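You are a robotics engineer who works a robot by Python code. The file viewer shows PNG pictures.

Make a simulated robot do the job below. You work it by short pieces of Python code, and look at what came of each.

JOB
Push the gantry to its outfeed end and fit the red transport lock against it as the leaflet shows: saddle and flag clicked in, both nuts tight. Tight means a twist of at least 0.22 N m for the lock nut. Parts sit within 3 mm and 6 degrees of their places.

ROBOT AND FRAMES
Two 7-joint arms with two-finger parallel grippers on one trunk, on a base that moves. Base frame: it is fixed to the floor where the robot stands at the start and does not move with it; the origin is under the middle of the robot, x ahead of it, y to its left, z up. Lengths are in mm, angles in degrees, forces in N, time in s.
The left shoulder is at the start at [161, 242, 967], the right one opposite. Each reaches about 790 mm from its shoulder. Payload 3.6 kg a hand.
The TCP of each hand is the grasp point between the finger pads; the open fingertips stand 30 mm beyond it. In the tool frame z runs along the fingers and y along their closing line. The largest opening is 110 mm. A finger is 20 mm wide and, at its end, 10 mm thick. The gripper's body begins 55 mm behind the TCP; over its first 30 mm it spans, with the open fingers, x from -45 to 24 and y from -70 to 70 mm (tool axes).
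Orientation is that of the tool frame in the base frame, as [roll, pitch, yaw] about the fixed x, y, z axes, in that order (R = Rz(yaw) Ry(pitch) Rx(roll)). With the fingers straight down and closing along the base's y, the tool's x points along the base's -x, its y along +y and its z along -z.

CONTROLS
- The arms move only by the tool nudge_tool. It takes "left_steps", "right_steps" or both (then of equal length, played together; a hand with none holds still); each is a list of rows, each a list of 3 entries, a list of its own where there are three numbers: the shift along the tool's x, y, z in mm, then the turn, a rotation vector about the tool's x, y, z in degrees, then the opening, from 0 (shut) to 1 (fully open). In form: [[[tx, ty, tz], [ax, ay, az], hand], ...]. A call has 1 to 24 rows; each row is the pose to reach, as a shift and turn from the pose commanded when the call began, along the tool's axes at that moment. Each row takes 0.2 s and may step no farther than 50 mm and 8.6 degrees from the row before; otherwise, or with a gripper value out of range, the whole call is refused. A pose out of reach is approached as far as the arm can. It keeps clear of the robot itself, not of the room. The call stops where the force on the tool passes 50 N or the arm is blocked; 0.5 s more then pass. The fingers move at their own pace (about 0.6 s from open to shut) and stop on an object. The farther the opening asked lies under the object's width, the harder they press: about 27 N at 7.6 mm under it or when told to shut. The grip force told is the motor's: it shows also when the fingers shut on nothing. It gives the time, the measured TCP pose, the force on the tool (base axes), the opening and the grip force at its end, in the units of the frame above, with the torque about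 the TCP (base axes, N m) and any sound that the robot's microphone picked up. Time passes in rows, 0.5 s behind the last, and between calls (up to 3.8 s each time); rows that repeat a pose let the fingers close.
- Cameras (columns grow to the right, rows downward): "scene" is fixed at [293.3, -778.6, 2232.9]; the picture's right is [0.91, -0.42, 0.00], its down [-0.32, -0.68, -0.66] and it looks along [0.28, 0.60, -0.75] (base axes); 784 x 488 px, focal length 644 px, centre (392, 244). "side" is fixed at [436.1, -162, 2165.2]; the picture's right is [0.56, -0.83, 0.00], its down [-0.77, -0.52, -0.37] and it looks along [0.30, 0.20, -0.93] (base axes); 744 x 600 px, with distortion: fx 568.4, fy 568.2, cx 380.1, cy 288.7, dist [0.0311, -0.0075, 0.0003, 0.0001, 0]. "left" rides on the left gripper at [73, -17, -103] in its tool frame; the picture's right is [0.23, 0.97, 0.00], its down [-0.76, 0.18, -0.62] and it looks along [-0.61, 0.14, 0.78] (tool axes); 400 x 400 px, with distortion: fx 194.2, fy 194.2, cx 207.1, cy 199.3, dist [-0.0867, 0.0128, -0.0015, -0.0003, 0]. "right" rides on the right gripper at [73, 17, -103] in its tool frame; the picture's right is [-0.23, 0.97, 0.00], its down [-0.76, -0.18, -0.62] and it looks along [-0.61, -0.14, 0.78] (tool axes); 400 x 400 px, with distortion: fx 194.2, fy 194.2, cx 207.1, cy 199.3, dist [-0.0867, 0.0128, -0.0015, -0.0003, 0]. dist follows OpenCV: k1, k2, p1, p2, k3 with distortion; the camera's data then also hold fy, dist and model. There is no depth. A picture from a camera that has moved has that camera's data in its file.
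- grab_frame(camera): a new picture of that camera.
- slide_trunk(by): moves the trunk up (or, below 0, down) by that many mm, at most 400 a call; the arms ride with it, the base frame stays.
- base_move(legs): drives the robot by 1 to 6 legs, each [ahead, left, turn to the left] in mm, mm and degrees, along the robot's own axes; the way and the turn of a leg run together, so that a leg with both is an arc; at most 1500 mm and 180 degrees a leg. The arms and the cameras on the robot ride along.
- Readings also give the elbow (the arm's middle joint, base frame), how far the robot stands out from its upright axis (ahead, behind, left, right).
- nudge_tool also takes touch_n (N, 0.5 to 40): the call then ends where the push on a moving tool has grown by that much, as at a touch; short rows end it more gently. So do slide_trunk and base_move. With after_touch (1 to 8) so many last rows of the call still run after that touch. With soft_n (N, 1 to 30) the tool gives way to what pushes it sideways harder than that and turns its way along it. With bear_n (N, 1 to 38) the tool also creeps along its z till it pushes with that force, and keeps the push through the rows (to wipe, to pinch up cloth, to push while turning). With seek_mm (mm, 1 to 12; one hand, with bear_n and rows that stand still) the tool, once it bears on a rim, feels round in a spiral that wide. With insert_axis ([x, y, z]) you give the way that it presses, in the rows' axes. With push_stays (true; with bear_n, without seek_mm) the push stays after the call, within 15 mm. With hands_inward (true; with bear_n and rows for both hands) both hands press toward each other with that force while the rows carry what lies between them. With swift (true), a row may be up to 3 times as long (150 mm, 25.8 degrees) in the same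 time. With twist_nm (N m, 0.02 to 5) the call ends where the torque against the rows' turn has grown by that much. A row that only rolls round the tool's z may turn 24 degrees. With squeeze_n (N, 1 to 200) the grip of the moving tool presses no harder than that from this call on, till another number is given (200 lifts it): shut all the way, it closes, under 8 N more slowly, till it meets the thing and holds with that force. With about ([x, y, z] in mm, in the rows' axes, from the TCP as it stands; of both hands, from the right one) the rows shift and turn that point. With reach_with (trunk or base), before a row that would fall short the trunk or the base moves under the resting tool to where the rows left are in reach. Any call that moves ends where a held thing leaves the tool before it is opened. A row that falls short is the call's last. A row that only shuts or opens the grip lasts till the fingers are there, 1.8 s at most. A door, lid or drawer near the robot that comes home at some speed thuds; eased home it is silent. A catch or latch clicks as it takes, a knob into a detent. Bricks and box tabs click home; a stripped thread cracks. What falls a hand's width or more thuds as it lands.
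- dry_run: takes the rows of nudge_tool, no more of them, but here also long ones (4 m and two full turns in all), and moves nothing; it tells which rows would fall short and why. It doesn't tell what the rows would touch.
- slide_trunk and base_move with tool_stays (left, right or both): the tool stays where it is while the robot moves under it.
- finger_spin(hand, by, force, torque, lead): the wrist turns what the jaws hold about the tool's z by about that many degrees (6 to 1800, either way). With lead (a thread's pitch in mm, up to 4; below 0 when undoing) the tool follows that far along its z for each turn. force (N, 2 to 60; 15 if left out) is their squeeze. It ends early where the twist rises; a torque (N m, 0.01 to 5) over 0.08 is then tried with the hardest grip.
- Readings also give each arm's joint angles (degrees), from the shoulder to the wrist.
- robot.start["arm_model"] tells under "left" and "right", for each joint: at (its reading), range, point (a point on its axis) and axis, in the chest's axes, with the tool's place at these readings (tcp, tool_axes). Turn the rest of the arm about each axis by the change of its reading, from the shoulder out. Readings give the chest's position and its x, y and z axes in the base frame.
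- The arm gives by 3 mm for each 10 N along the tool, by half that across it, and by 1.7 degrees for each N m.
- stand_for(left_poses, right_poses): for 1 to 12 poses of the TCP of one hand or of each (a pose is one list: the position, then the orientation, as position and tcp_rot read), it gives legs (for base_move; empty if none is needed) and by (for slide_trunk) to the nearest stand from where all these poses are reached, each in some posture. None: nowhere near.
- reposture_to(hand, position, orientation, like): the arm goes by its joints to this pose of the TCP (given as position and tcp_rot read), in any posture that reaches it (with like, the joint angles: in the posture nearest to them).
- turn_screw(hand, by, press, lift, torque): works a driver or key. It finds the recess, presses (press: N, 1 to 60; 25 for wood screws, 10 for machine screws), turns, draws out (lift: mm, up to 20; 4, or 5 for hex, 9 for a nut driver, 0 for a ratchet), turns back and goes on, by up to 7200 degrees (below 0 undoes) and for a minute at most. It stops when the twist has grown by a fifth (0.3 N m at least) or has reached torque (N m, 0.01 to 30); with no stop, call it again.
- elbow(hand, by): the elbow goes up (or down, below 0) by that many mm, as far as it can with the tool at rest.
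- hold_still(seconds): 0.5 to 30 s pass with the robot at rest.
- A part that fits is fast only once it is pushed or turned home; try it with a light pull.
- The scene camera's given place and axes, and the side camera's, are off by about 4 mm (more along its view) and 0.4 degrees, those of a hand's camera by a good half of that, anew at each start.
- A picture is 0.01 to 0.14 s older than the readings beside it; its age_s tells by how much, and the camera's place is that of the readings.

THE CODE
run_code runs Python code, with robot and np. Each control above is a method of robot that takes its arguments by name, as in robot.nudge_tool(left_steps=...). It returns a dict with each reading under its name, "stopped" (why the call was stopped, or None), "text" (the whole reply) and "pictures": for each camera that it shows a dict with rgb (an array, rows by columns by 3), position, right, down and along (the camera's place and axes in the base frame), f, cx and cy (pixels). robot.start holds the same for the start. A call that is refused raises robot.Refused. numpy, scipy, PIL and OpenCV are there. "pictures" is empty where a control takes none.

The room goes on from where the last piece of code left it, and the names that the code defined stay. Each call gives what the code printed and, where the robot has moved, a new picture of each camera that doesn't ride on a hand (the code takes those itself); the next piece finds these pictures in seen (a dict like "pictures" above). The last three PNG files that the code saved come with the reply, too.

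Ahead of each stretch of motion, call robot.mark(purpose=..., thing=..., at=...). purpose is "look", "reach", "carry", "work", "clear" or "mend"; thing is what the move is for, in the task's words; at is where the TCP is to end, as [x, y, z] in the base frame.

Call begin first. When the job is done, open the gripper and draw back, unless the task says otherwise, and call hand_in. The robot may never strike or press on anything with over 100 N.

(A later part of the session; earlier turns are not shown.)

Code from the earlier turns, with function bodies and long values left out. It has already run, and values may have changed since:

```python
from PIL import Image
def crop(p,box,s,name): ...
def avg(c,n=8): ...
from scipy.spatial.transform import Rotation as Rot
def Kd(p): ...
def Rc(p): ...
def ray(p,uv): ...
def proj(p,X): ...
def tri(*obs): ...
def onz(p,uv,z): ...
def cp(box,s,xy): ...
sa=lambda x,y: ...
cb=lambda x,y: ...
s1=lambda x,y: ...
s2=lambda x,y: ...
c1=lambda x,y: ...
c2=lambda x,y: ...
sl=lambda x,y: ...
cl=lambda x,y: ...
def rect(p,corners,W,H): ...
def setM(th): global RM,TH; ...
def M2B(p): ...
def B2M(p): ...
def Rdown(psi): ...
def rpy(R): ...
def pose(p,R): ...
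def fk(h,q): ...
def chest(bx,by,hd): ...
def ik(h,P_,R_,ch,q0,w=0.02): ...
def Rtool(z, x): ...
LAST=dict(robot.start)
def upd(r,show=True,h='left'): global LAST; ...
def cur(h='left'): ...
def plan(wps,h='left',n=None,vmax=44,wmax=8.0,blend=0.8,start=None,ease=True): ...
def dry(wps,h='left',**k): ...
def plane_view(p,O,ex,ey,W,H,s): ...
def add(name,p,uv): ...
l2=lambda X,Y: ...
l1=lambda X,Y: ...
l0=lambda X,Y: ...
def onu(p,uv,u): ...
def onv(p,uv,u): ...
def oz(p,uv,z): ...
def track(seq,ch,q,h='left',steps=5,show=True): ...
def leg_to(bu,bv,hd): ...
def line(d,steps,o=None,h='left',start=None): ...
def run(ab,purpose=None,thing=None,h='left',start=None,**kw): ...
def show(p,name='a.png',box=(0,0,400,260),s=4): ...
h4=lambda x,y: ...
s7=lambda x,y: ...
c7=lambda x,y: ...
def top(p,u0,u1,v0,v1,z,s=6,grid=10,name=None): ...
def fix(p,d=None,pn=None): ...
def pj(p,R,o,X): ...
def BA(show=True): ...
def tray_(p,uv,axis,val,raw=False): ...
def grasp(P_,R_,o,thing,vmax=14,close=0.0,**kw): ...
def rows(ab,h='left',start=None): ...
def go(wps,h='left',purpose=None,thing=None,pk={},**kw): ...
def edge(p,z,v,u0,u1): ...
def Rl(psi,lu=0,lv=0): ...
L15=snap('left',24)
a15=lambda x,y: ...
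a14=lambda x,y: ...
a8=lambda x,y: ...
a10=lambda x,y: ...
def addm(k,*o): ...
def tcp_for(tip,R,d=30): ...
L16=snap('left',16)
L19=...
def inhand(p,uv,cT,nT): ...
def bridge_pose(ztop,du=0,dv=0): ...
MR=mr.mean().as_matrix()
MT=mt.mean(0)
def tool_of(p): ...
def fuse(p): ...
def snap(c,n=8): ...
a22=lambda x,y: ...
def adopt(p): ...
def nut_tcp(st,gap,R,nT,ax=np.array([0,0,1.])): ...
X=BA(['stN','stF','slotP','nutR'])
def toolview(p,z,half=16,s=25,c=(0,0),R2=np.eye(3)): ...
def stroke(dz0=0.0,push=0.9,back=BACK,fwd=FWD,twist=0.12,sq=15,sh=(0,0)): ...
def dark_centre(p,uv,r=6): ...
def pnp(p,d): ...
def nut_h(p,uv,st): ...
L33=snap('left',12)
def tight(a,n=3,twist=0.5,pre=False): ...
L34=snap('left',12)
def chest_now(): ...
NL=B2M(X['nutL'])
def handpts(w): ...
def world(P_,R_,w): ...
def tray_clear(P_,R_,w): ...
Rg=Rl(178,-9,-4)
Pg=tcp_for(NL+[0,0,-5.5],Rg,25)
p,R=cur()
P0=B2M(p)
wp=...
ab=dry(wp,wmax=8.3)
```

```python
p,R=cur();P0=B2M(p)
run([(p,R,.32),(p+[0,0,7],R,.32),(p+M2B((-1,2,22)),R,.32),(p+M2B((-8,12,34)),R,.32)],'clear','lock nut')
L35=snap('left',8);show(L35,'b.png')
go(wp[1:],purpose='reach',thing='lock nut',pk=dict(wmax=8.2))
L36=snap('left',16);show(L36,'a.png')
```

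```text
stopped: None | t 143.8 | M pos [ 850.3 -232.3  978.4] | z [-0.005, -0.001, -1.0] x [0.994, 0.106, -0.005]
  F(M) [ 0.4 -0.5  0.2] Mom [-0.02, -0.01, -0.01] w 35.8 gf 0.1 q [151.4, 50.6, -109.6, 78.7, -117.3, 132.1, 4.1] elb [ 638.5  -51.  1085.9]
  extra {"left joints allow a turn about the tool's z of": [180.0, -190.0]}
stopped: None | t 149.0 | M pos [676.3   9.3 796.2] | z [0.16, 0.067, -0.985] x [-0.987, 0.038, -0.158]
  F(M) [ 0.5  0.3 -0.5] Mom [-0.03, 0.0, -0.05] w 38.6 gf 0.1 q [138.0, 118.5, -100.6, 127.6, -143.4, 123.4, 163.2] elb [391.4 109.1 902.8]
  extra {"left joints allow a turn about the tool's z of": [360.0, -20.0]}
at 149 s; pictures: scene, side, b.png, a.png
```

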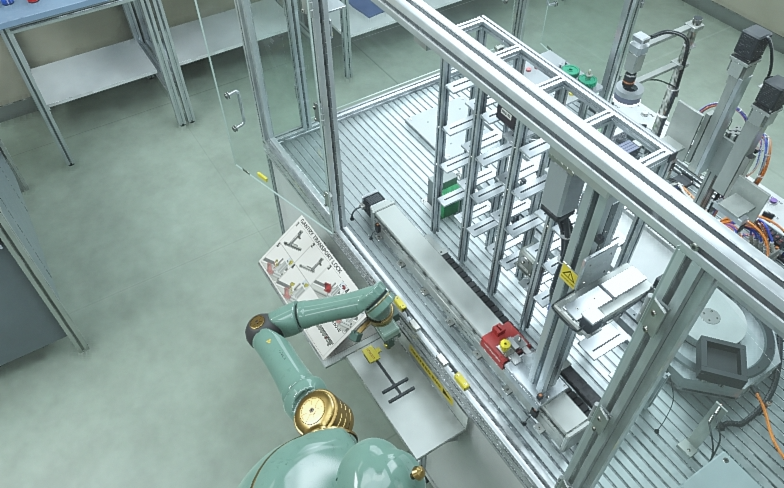

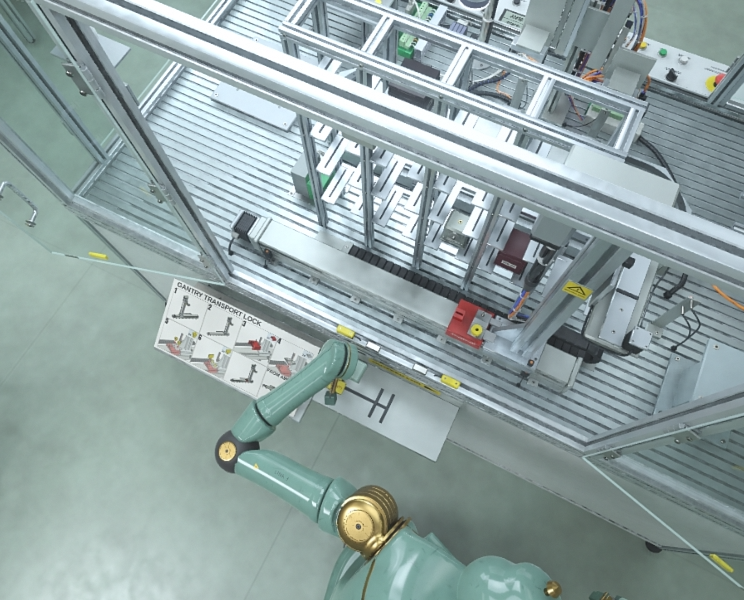

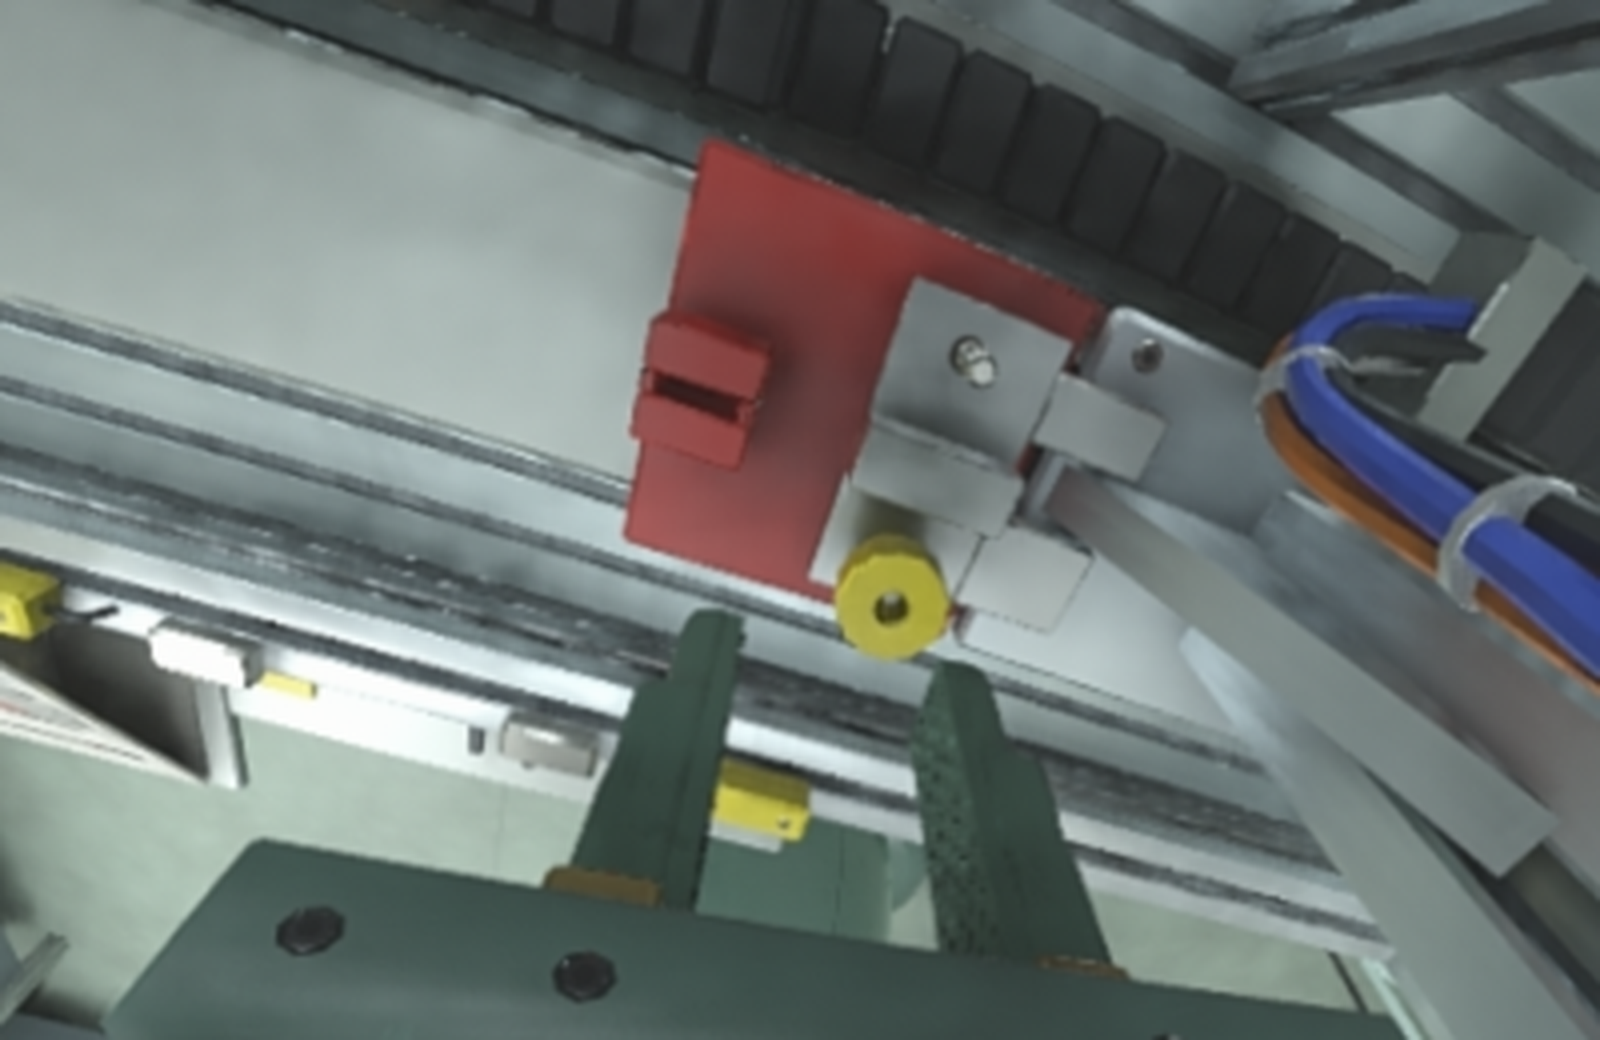

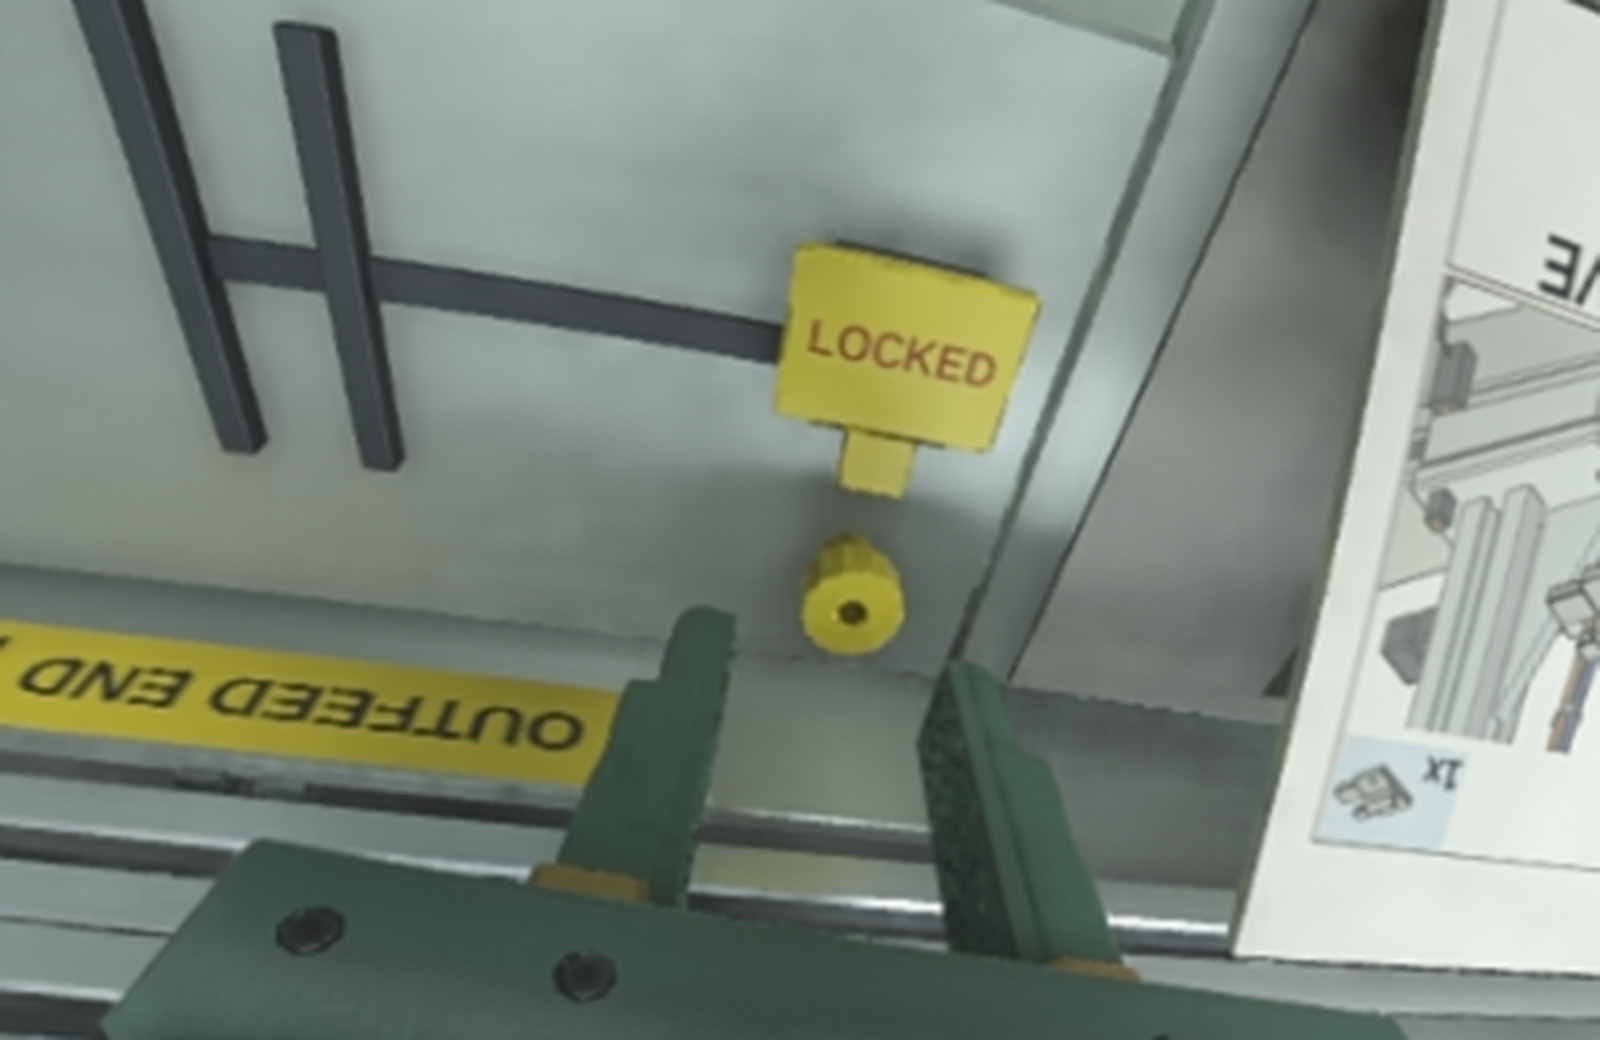

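```python
for k,uv in {'nutL':(852,612),'leafTR':(1232,956),'barN':(321,29),'trayNL':(1171,57)}.items(): add(k,L36,h4(*uv))
addm('flNR',(L36,h4(795,249)),(L15,h4(906,746)),(L16,h4(968,892)))
addm('flNL',(L36,h4(1039,300)),(L15,h4(866,851)),(L19,h4(842,889)))
addm('flFR',(L36,h4(774,412)),(L15,h4(815,728)),(L16,h4(846,873)))
addm('flFL',(L36,h4(990,453)),(L15,h4(784,830)),(L19,h4(765,858)))
addm('tgR',(L36,h4(836,487)),(L15,h4(764,751)))
addm('tgL',(L36,h4(903,498)),(L15,h4(755,786)))
addm('nutN',(L35,h4(891,607)),(L34,h4(829,713)),(L33,h4(828,711)))
for k,uv in {'slotP':(697,396),'sadA':(703,143),'sadB':(623,538),'screwF':(1147,355),'stF':(983,373),'ysw1':(784,824)}.items(): add(k,L35,h4(*uv))
for k,uv in {'slotP':(598,464),'sadA':(605,165),'sadB':(534,611),'screwF':(1133,421),'stF':(932,445)}.items(): add(k,L34,h4(*uv))
for k,uv in {'slotP':(668,399),'sadA':(766,110),'sadB':(535,528),'screwF':(1162,517),'stF':(1008,489),'ysw2':(555,826)}.items(): add(k,L33,h4(*uv))
X=BA(['nutL','leafTR','flNR','flNL','flFR','flFL','tgR','tgL','nutN','stF','slotP'])
adopt(L36);NL=B2M(X['nutL']);Pg=tcp_for(NL+[0,0,-5.5],Rg,24.5);print(tray_clear(Pg,Rg,38))
r=go([(tcp_for(NL+[0,-1.5,-5.5],Rg,45),Rg,.35),(Pg+[0,-.5,0],Rg,.35)],purpose='reach',thing='lock nut',pk=dict(vmax=5,ease=False),touch_n=5)
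L37=snap('left',12);show(L37,'a.png')
```

```text
side [2.82, 1.82, 0.4, 0.08, 0.14, 0.02] sd [2.86, 2.83, 1.53, 0.12, 0.11, 0.06]
scene [2.49, 1.54, -0.53, 0.07, -0.32, 0.25] sd [3.19, 3.1, 2.2, 0.1, 0.1, 0.08]
left [0.03, -0.32, 0.36, 0.17, -0.0, -0.02] sd [0.24, 0.35, 0.34, 0.06, 0.06, 0.05]
nutL [691.9  19.4 725.9] sd [0.4 0.5 1. ] [0.1, 0.1, 0.3, 0.7, 0.3, 0.2]
leafTR [682.5  77.2 821.3] sd [0.7 0.8 0.8] [0.3, 0.2, 0.1, 0.1]
slotP [ 883.6 -192.9  908.8] sd [0.2 0.2 0.6] [0.3, 0.2, 0.2, 0.2, 0.3, 0.2, 0.5, 0.2, 0.5, 0.7]
stF [ 907.6 -243.9  917.1] sd [0.3 0.4 1.5] [0.2, 0.1, 0.4, 0.2, 0.5]
flNR [621.2  -6.7 716.8] sd [0.3 0.4 1. ] [0.3, 1.0, 0.1]
flNL [619.7  40.1 719.6] sd [0.4 0.7 1.3] [0.1, 0.2, 0.3]
flFR [651.9  -5.6 717.1] sd [0.4 0.5 1. ] [0.5, 0.4, 0.8]
flFL [651.4  41.8 717.1] sd [0.4 0.7 1.3] [0.0, 0.1, 0.1]
tgR [666.1  10.4 715.9] sd [0.5 0.6 1.2] [0.0, 0.0]
tgL [665.9  26.1 716.1] sd [0.5 0.6 1.3] [0.1, 0.2]
nutN [ 860.1 -243.5  925.7] sd [0.9 0.7 2. ] [0.1, 0.2, 0.1]
hand at [676.4   8.5 795.3]
(np.float64(7.1), np.float64(4.4), np.float64(11.3))
stopped: None | t 151.6 | M pos [688.8  18.3 745.2] | z [0.152, 0.072, -0.986] x [-0.988, 0.04, -0.15]
  F(M) [ 0.5 -0.9  0.8] Mom [-0.01, 0.0, 0.01] w 38.6 gf 0.0 q [139.4, 118.8, -111.5, 123.9, -143.6, 112.0, 167.4] elb [389.9 102.  896. ]
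  extra {"left joints allow a turn about the tool's z of": [360.0, -20.0]}
at 152 s; pictures: scene, side, a.png
```

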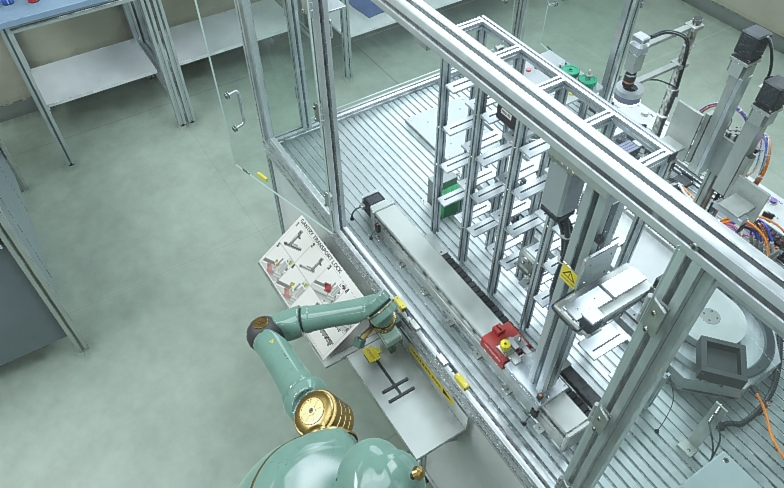

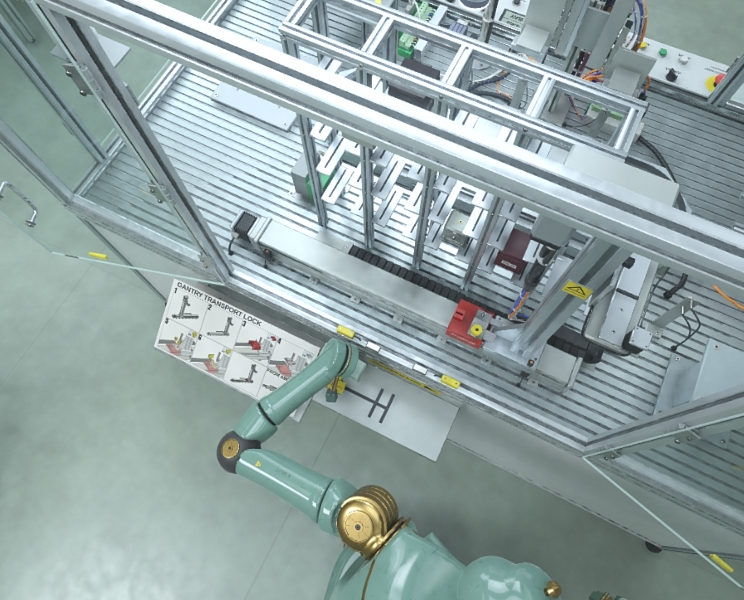

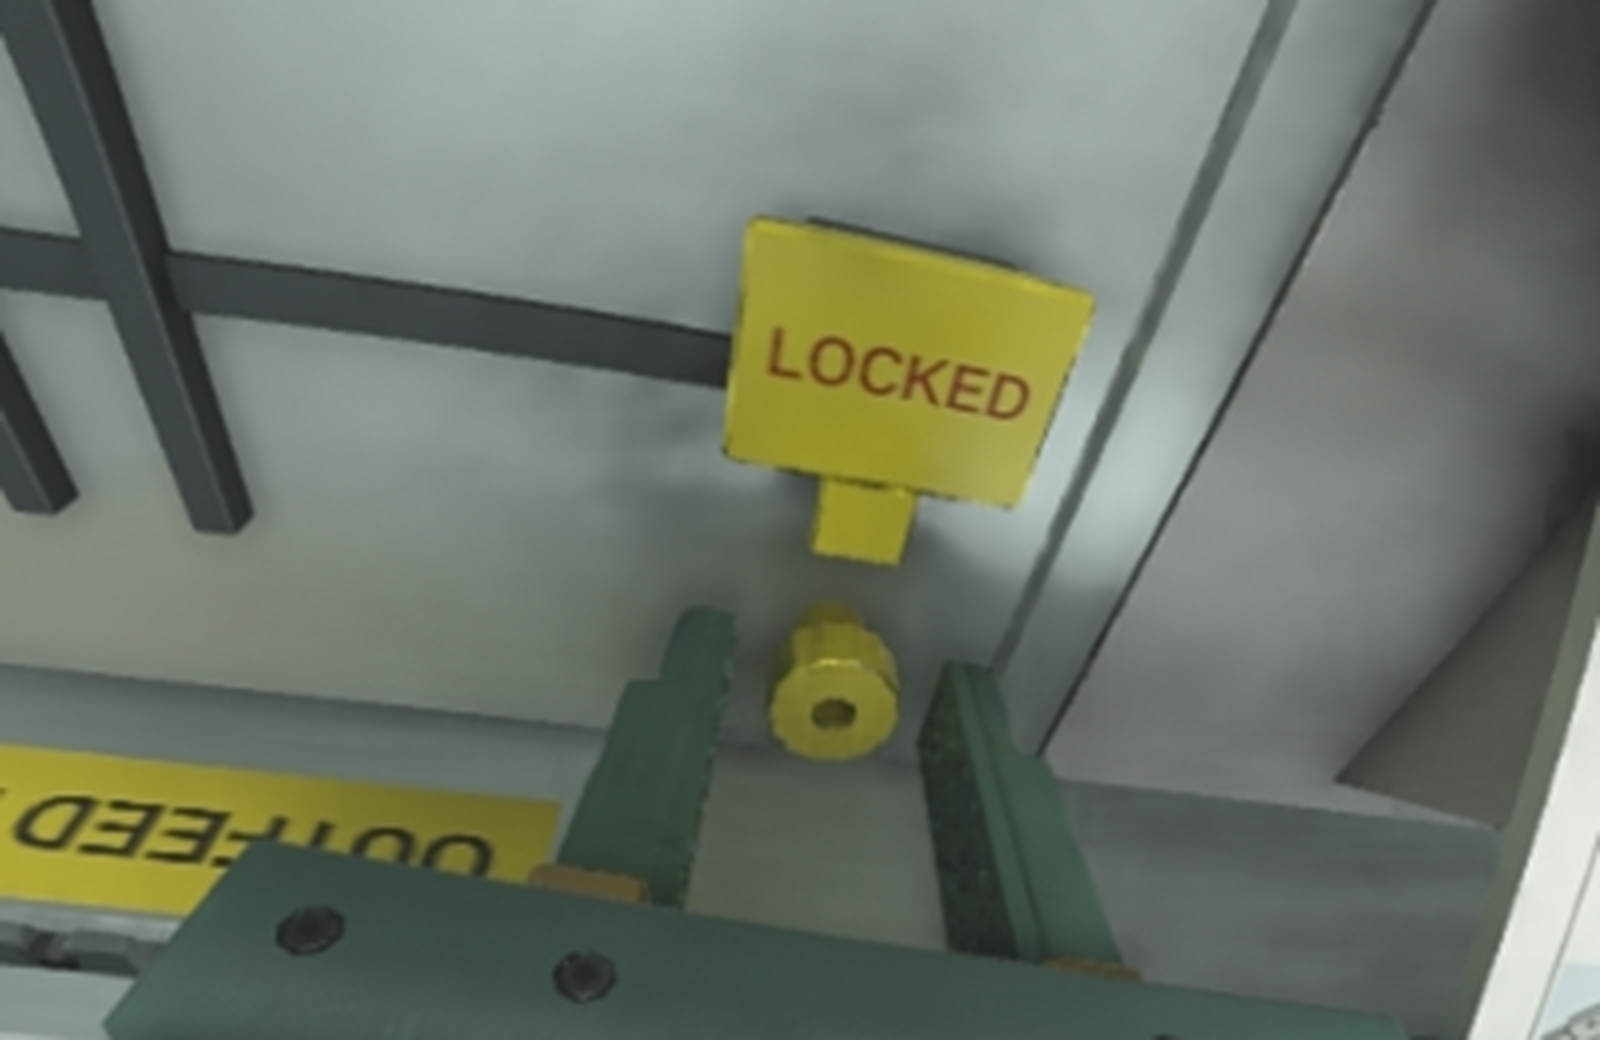

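```python
for k,uv in {'nutL':(833,714),'flNR':(746,222),'flNL':(1095,302),'flFR':(724,457),'flFL':(1020,510),'tgR':(811,552),'tgL':(900,567)}.items(): add(k,L37,h4(*uv))
X=BA(['nutL','flNR','flNL','flFR','flFL','tgR','tgL']);adopt(L37)
t,R=cur();nT2=R.T@(X['nutL']-t);ax2=R.T@[0,0,-1.];print('before grip',nT2,np.round(ax2,3).tolist())
r=run([(t,R,0.0)],'reach','lock nut')
P0=B2M(t)
go([(P0-45*B2M(R[:,2]),R,0),((668,-10,865),Rl(170,-9,-2),0)],purpose='carry',thing='lock nut',pk=dict(vmax=22))
L38=snap('left',24);show(L38,'a.png')
a=Image.fromarray(L37['rgb']).crop((180,140,240,200)).resize((720,720),Image.LANCZOS);b=Image.fromarray(L38['rgb']).crop((180,140,240,200)).resize((720,720),Image.LANCZOS)
Image.fromarray(np.hstack([a,b])).save('b.png')
```

```text
side [2.88, 2.03, 0.26, 0.09, 0.14, 0.02] sd [2.86, 2.84, 1.53, 0.12, 0.11, 0.06]
scene [2.44, 1.77, -0.59, 0.08, -0.32, 0.25] sd [3.19, 3.12, 2.2, 0.1, 0.1, 0.08]
left [-0.05, -0.28, 0.21, 0.15, -0.01, -0.01] sd [0.24, 0.35, 0.34, 0.06, 0.06, 0.05]
nutL [692.1  19.4 726.2] sd [0.4 0.4 0.8] [0.2, 0.1, 0.3, 0.7, 0.3, 0.2, 0.1]
flNR [621.2  -6.  716.2] sd [0.3 0.3 0.9] [0.6, 1.1, 0.1, 0.4]
flNL [620.1  40.4 720. ] sd [0.3 0.6 1.3] [0.3, 0.3, 0.4, 0.4]
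flFR [652.   -5.2 717. ] sd [0.3 0.3 0.9] [0.5, 0.4, 0.7, 0.1]
flFL [651.7  42.2 717.4] sd [0.4 0.6 1.1] [0.2, 0.1, 0.2, 0.2]
tgR [666.3  10.8 715.8] sd [0.5 0.4 1.1] [0.1, 0.0, 0.1]
tgL [666.   26.2 716.3] sd [0.5 0.5 1.1] [0.1, 0.2, 0.1]
hand at [688.7  17.6 744.4]
before grip [-0.6  0.6 18.6] [0.148, -0.076, 0.986]
stopped: None | t 152.2 | M pos [688.4  20.2 745.9] | z [0.153, 0.071, -0.986] x [-0.988, 0.048, -0.15]
  F(M) [ 0.5 -1.   0.6] Mom [-0.03, -0.02, -0.02] w 23.8 gf 27.6 q [139.2, 118.9, -111.2, 123.9, -143.4, 112.1, 166.7] elb [391.4 106.4 895.2]
  extra {'left_mean force': [-0.13, -0.06, 0.35], 'right_mean force': [-0.04, -0.26, -0.17], "left joints allow a turn about the tool's z of": [360.0, -20.0]}
stopped: None | t 154.4 | M pos [667.6 -11.9 864.1] | z [0.157, 0.037, -0.987] x [-0.973, 0.177, -0.148]
  F(M) [0.3 0.2 0. ] Mom [-0.0, -0.01, 0.0] w 23.8 gf 27.2 q [132.6, 113.7, -82.9, 128.3, -139.7, 137.2, 151.6] elb [407.1 112.3 931.6]
  extra {"left joints allow a turn about the tool's z of": [340.0, -40.0]}
at 154 s; pictures: scene, side, a.png, b.png
```

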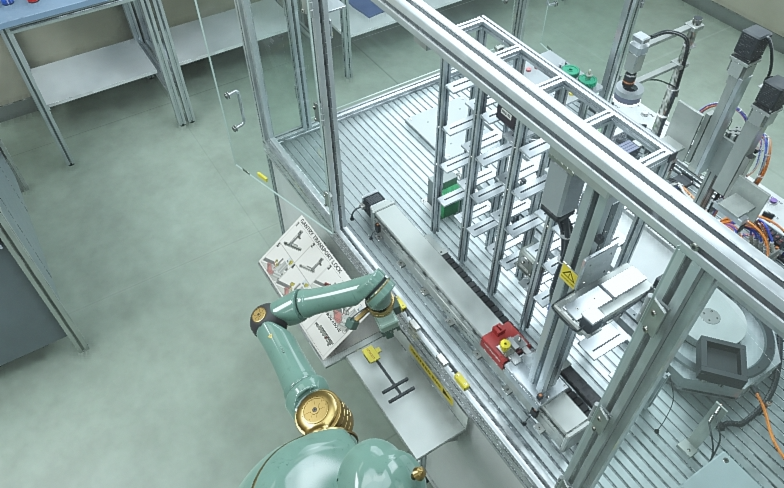

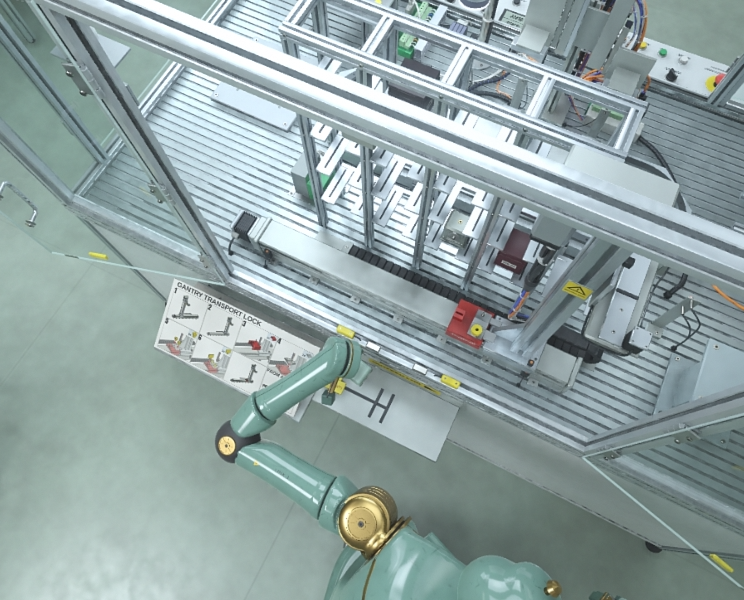

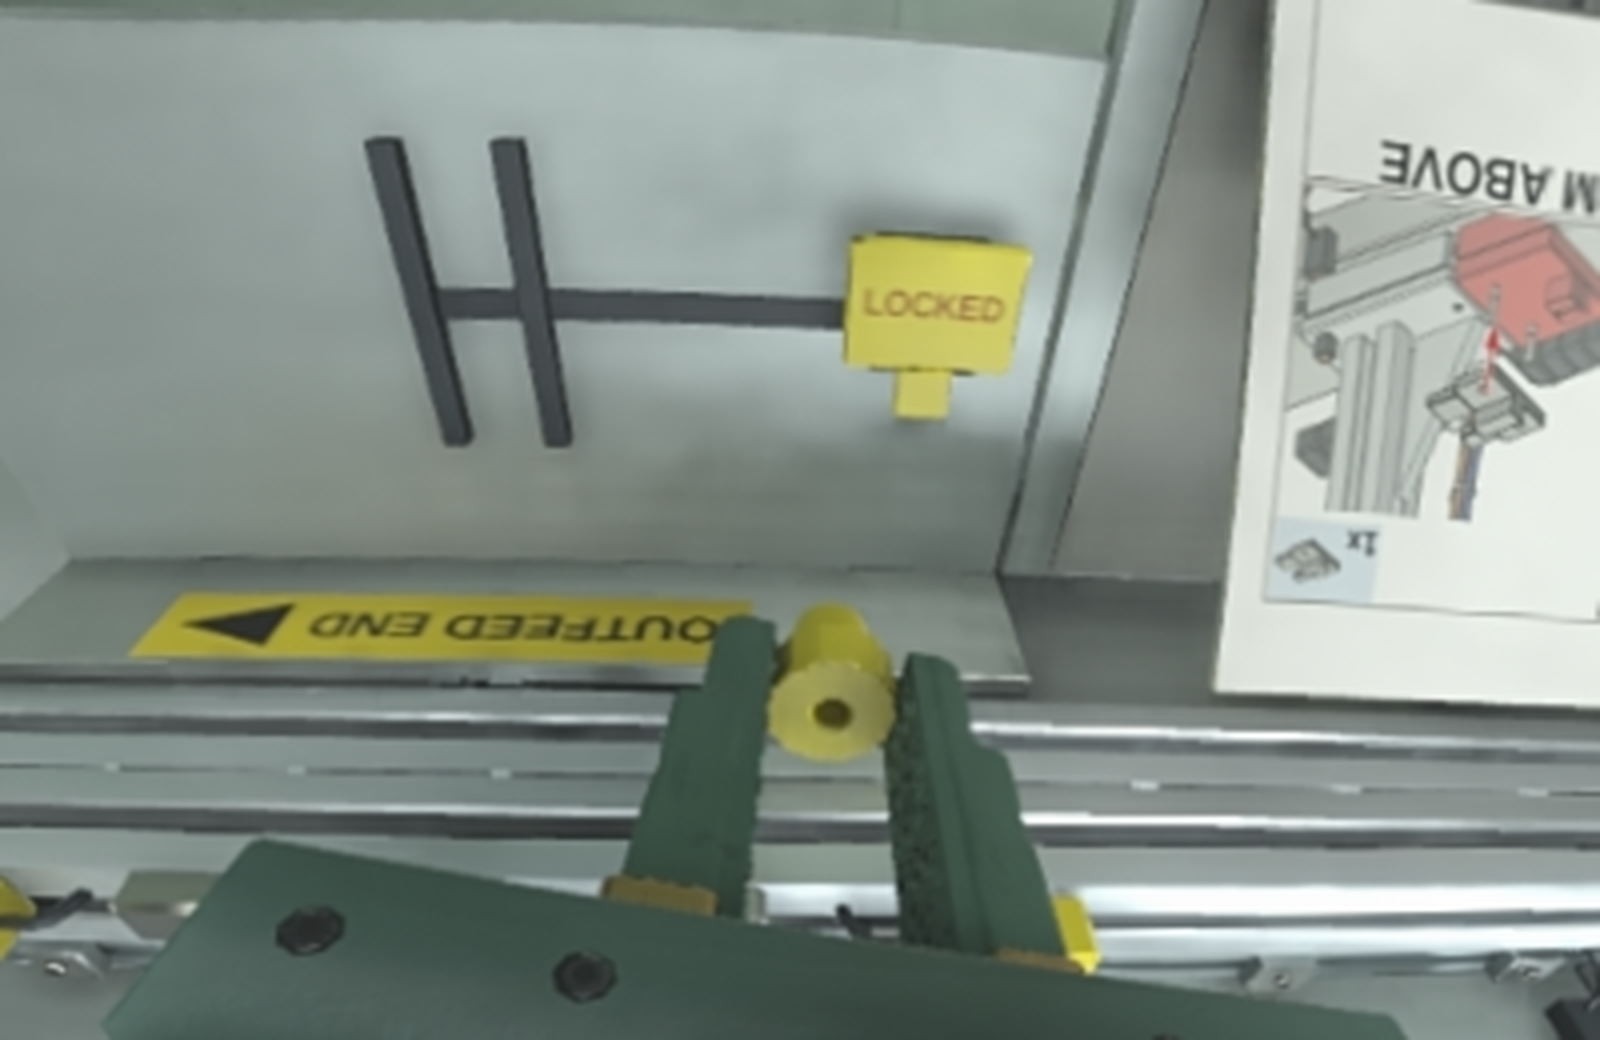

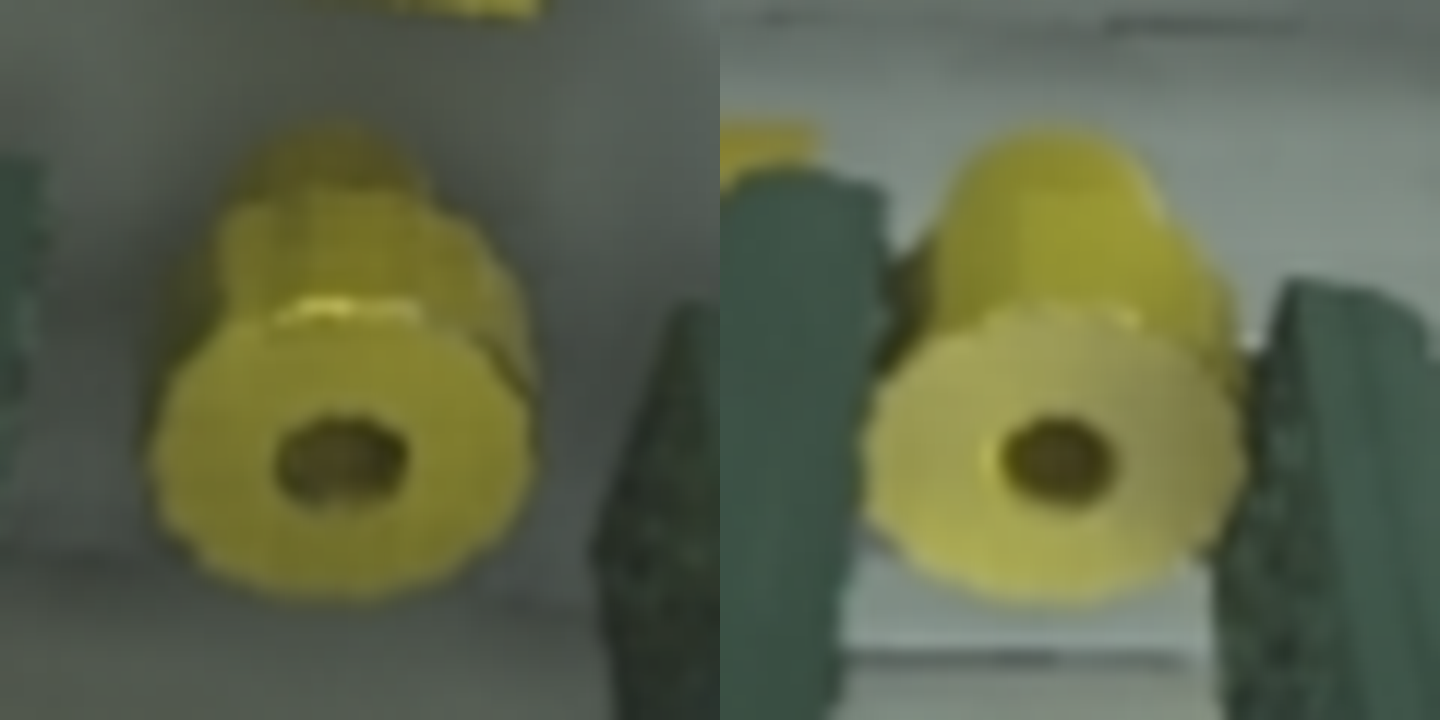

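```python
for k,uv in {'flNR':(849,243),'flNL':(1032,253),'flFR':(843,364),'flFL':(1008,375),'tgR':(893,415),'tgL':(949,420),'leafTR':(1214,689),'trayFR':(70,559),'lab':(183,594),'lab2':(128,656),'trayNL':(1105,58)}.items(): add(k,L38,h4(*uv))
nT2=np.array([-0.7,0.2,18.6]);ax2=np.array([0.148,-0.01,0.989]);ax2/=np.linalg.norm(ax2)
stF=B2M(X['stF']);stF[2]=916.5
def Rcone(psi,ax):
    A=Rot.align_vectors([[0,0,1]],[ax])[0].as_matrix();return Rdown(psi)@A
def gantry_clear(P_,R_,w):
    W=world(P_,R_,w);z=W[:,2]
    cu=np.interp(z,[900,930,988,1069,1200],[938,929,921.4,915.7,914]);cr=np.interp(z,[1100,1140],[7.5,12.5])
    cab=np.hypot(W[:,0]-cu,W[:,1]+299)-cr
    mast=np.hypot(np.maximum(np.maximum(854-W[:,0],W[:,0]-925),0),np.maximum(W[:,1]+332,0))
    gus=np.maximum(np.maximum(881-W[:,0],W[:,0]-894),((W[:,1]+278)*109+(z-890)*55)/122)
    nut=np.maximum(np.hypot(W[:,0]-859.4,W[:,1]+243.8)-12,z-925.5)
    rib=np.maximum(np.maximum(abs(W[:,0]-883.5)-7,abs(W[:,1]+246)-18),z-911)
    return [round(float(x),1) for x in (cab.min(),mast.min(),gus.min(),990-W[:,0].max(),nut.min(),rib.min())]
def nut_tcp(st,gap,R,nT,ax): return st+[0,0,gap]-B2M(R@(nT+26*ax))
for psi in (165,155,145,100,60,50,45,40):
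    R_=Rcone(psi,ax2);print(psi,[gantry_clear(nut_tcp(stF,g,R_,nT2,ax2),R_,33) for g in (9,-13,-17)])
R_=Rcone(155,ax2);P_=nut_tcp(stF,8,R_,nT2,ax2);print(P_)
wp=[((700,-60,945),Rl(165,-9,1),0),((820,-170,995),R_,0),((895,-228,990),R_,0),(P_,R_,0)]
ab=dry(wp,vmax=30)
print([gantry_clear(B2M(p_),R2,24) for p_,R2,o in ab[-6:]])
```

```text
165 [[5.3, 28.1, 28.2, 46.8, 24.4, 27.4], [6.8, 28.1, 18.3, 46.8, 21.0, 5.4], [7.1, 28.1, 17.0, 46.8, 21.0, 2.0]]
155 [[14.0, 29.6, 28.0, 46.3, 22.0, 27.4], [15.5, 29.6, 18.1, 46.3, 17.8, 5.4], [15.8, 29.6, 16.3, 46.3, 17.8, 1.4]]
145 [[15.8, 32.9, 28.6, 39.8, 17.9, 27.4], [15.4, 32.9, 18.7, 39.8, 13.7, 5.4], [15.3, 32.9, 16.9, 39.8, 13.7, 1.4]]
100 [[15.8, 52.8, 40.0, 24.2, 12.9, 27.4], [16.1, 52.8, 30.0, 24.2, 8.7, 5.4], [16.1, 52.8, 28.2, 24.2, 6.3, 1.4]]
60 [[16.4, 52.2, 33.7, 11.4, 14.8, 27.4], [17.3, 52.2, 26.4, 11.4, 8.1, 5.4], [17.5, 52.2, 25.2, 11.4, 8.1, 1.9]]
50 [[15.8, 46.1, 31.3, 10.7, 15.3, 27.4], [14.7, 46.1, 23.8, 10.7, 10.5, 5.6], [14.5, 46.1, 22.9, 10.7, 9.8, 2.4]]
45 [[11.6, 41.8, 30.4, 3.1, 15.5, 27.4], [10.5, 41.8, 22.5, 3.1, 12.3, 5.9], [10.3, 41.8, 21.6, 3.1, 12.1, 2.4]]
40 [[7.5, 38.0, 29.6, -4.9, 15.8, 27.4], [6.5, 38.0, 21.1, -4.9, 14.3, 6.2], [6.4, 38.0, 20.1, -4.9, 14.3, 2.9]]
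[ 904.3 -242.7  968.8]
16 rows: every row is in reach
[[99.6, 98.6, 99.0, 118.4, 38.5, 51.2], [74.2, 77.2, 83.7, 97.0, 35.7, 50.2], [50.4, 59.3, 67.3, 75.6, 33.0, 47.5], [29.0, 42.8, 48.8, 57.7, 24.6, 39.1], [18.2, 33.6, 36.7, 49.5, 18.1, 30.6], [14.1, 29.6, 31.2, 46.3, 21.8, 26.4]]
at 154 s; pictures: scene, side
```

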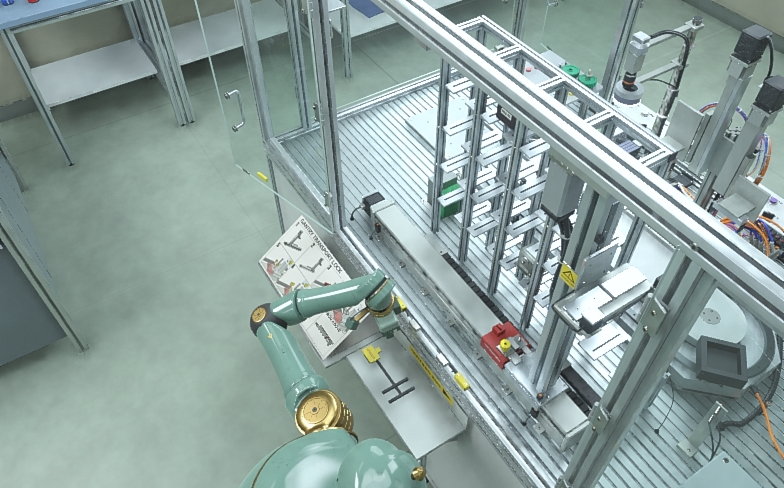

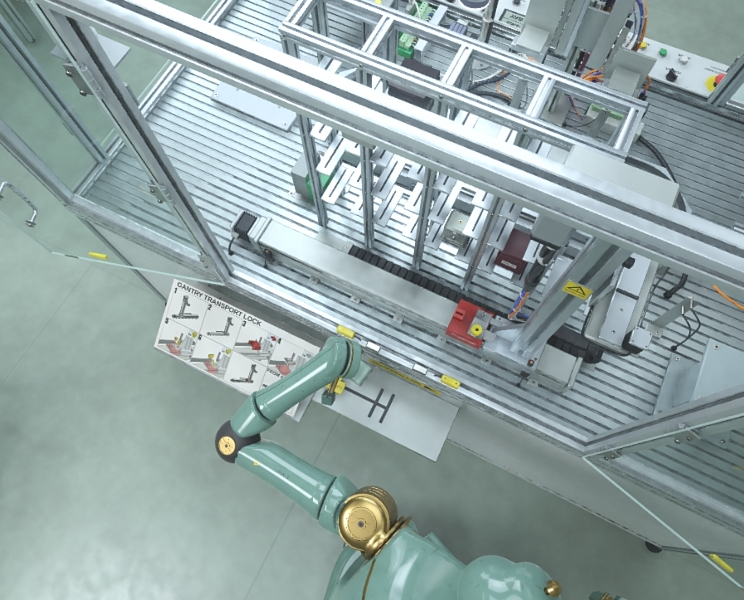

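```python
go(wp,purpose='carry',thing='lock nut',pk=dict(vmax=30))
L39=snap('left',16);show(L39);C39=snap('scene',3);crop(C39,(460,250,600,400),7,'b.png')
top(L39,891,923,-260,-228,898.8,25,5,name='c.png');
```

```text
stopped: None | t 157.8 | M pos [ 906.3 -241.   970.1] | z [0.139, -0.057, -0.989] x [-0.897, 0.416, -0.15]
  F(M) [-0.5 -0.2  0. ] Mom [-0.01, -0.02, -0.01] w 23.8 gf 27.0 q [132.0, 49.0, -81.7, 71.3, -139.4, 135.7, 147.3] elb [ 669.6  -67.7 1035.5]
  extra {"left joints allow a turn about the tool's z of": [330.0, -40.0]}
at 158 s; pictures: scene, side, a.png, b.png, c.png
```

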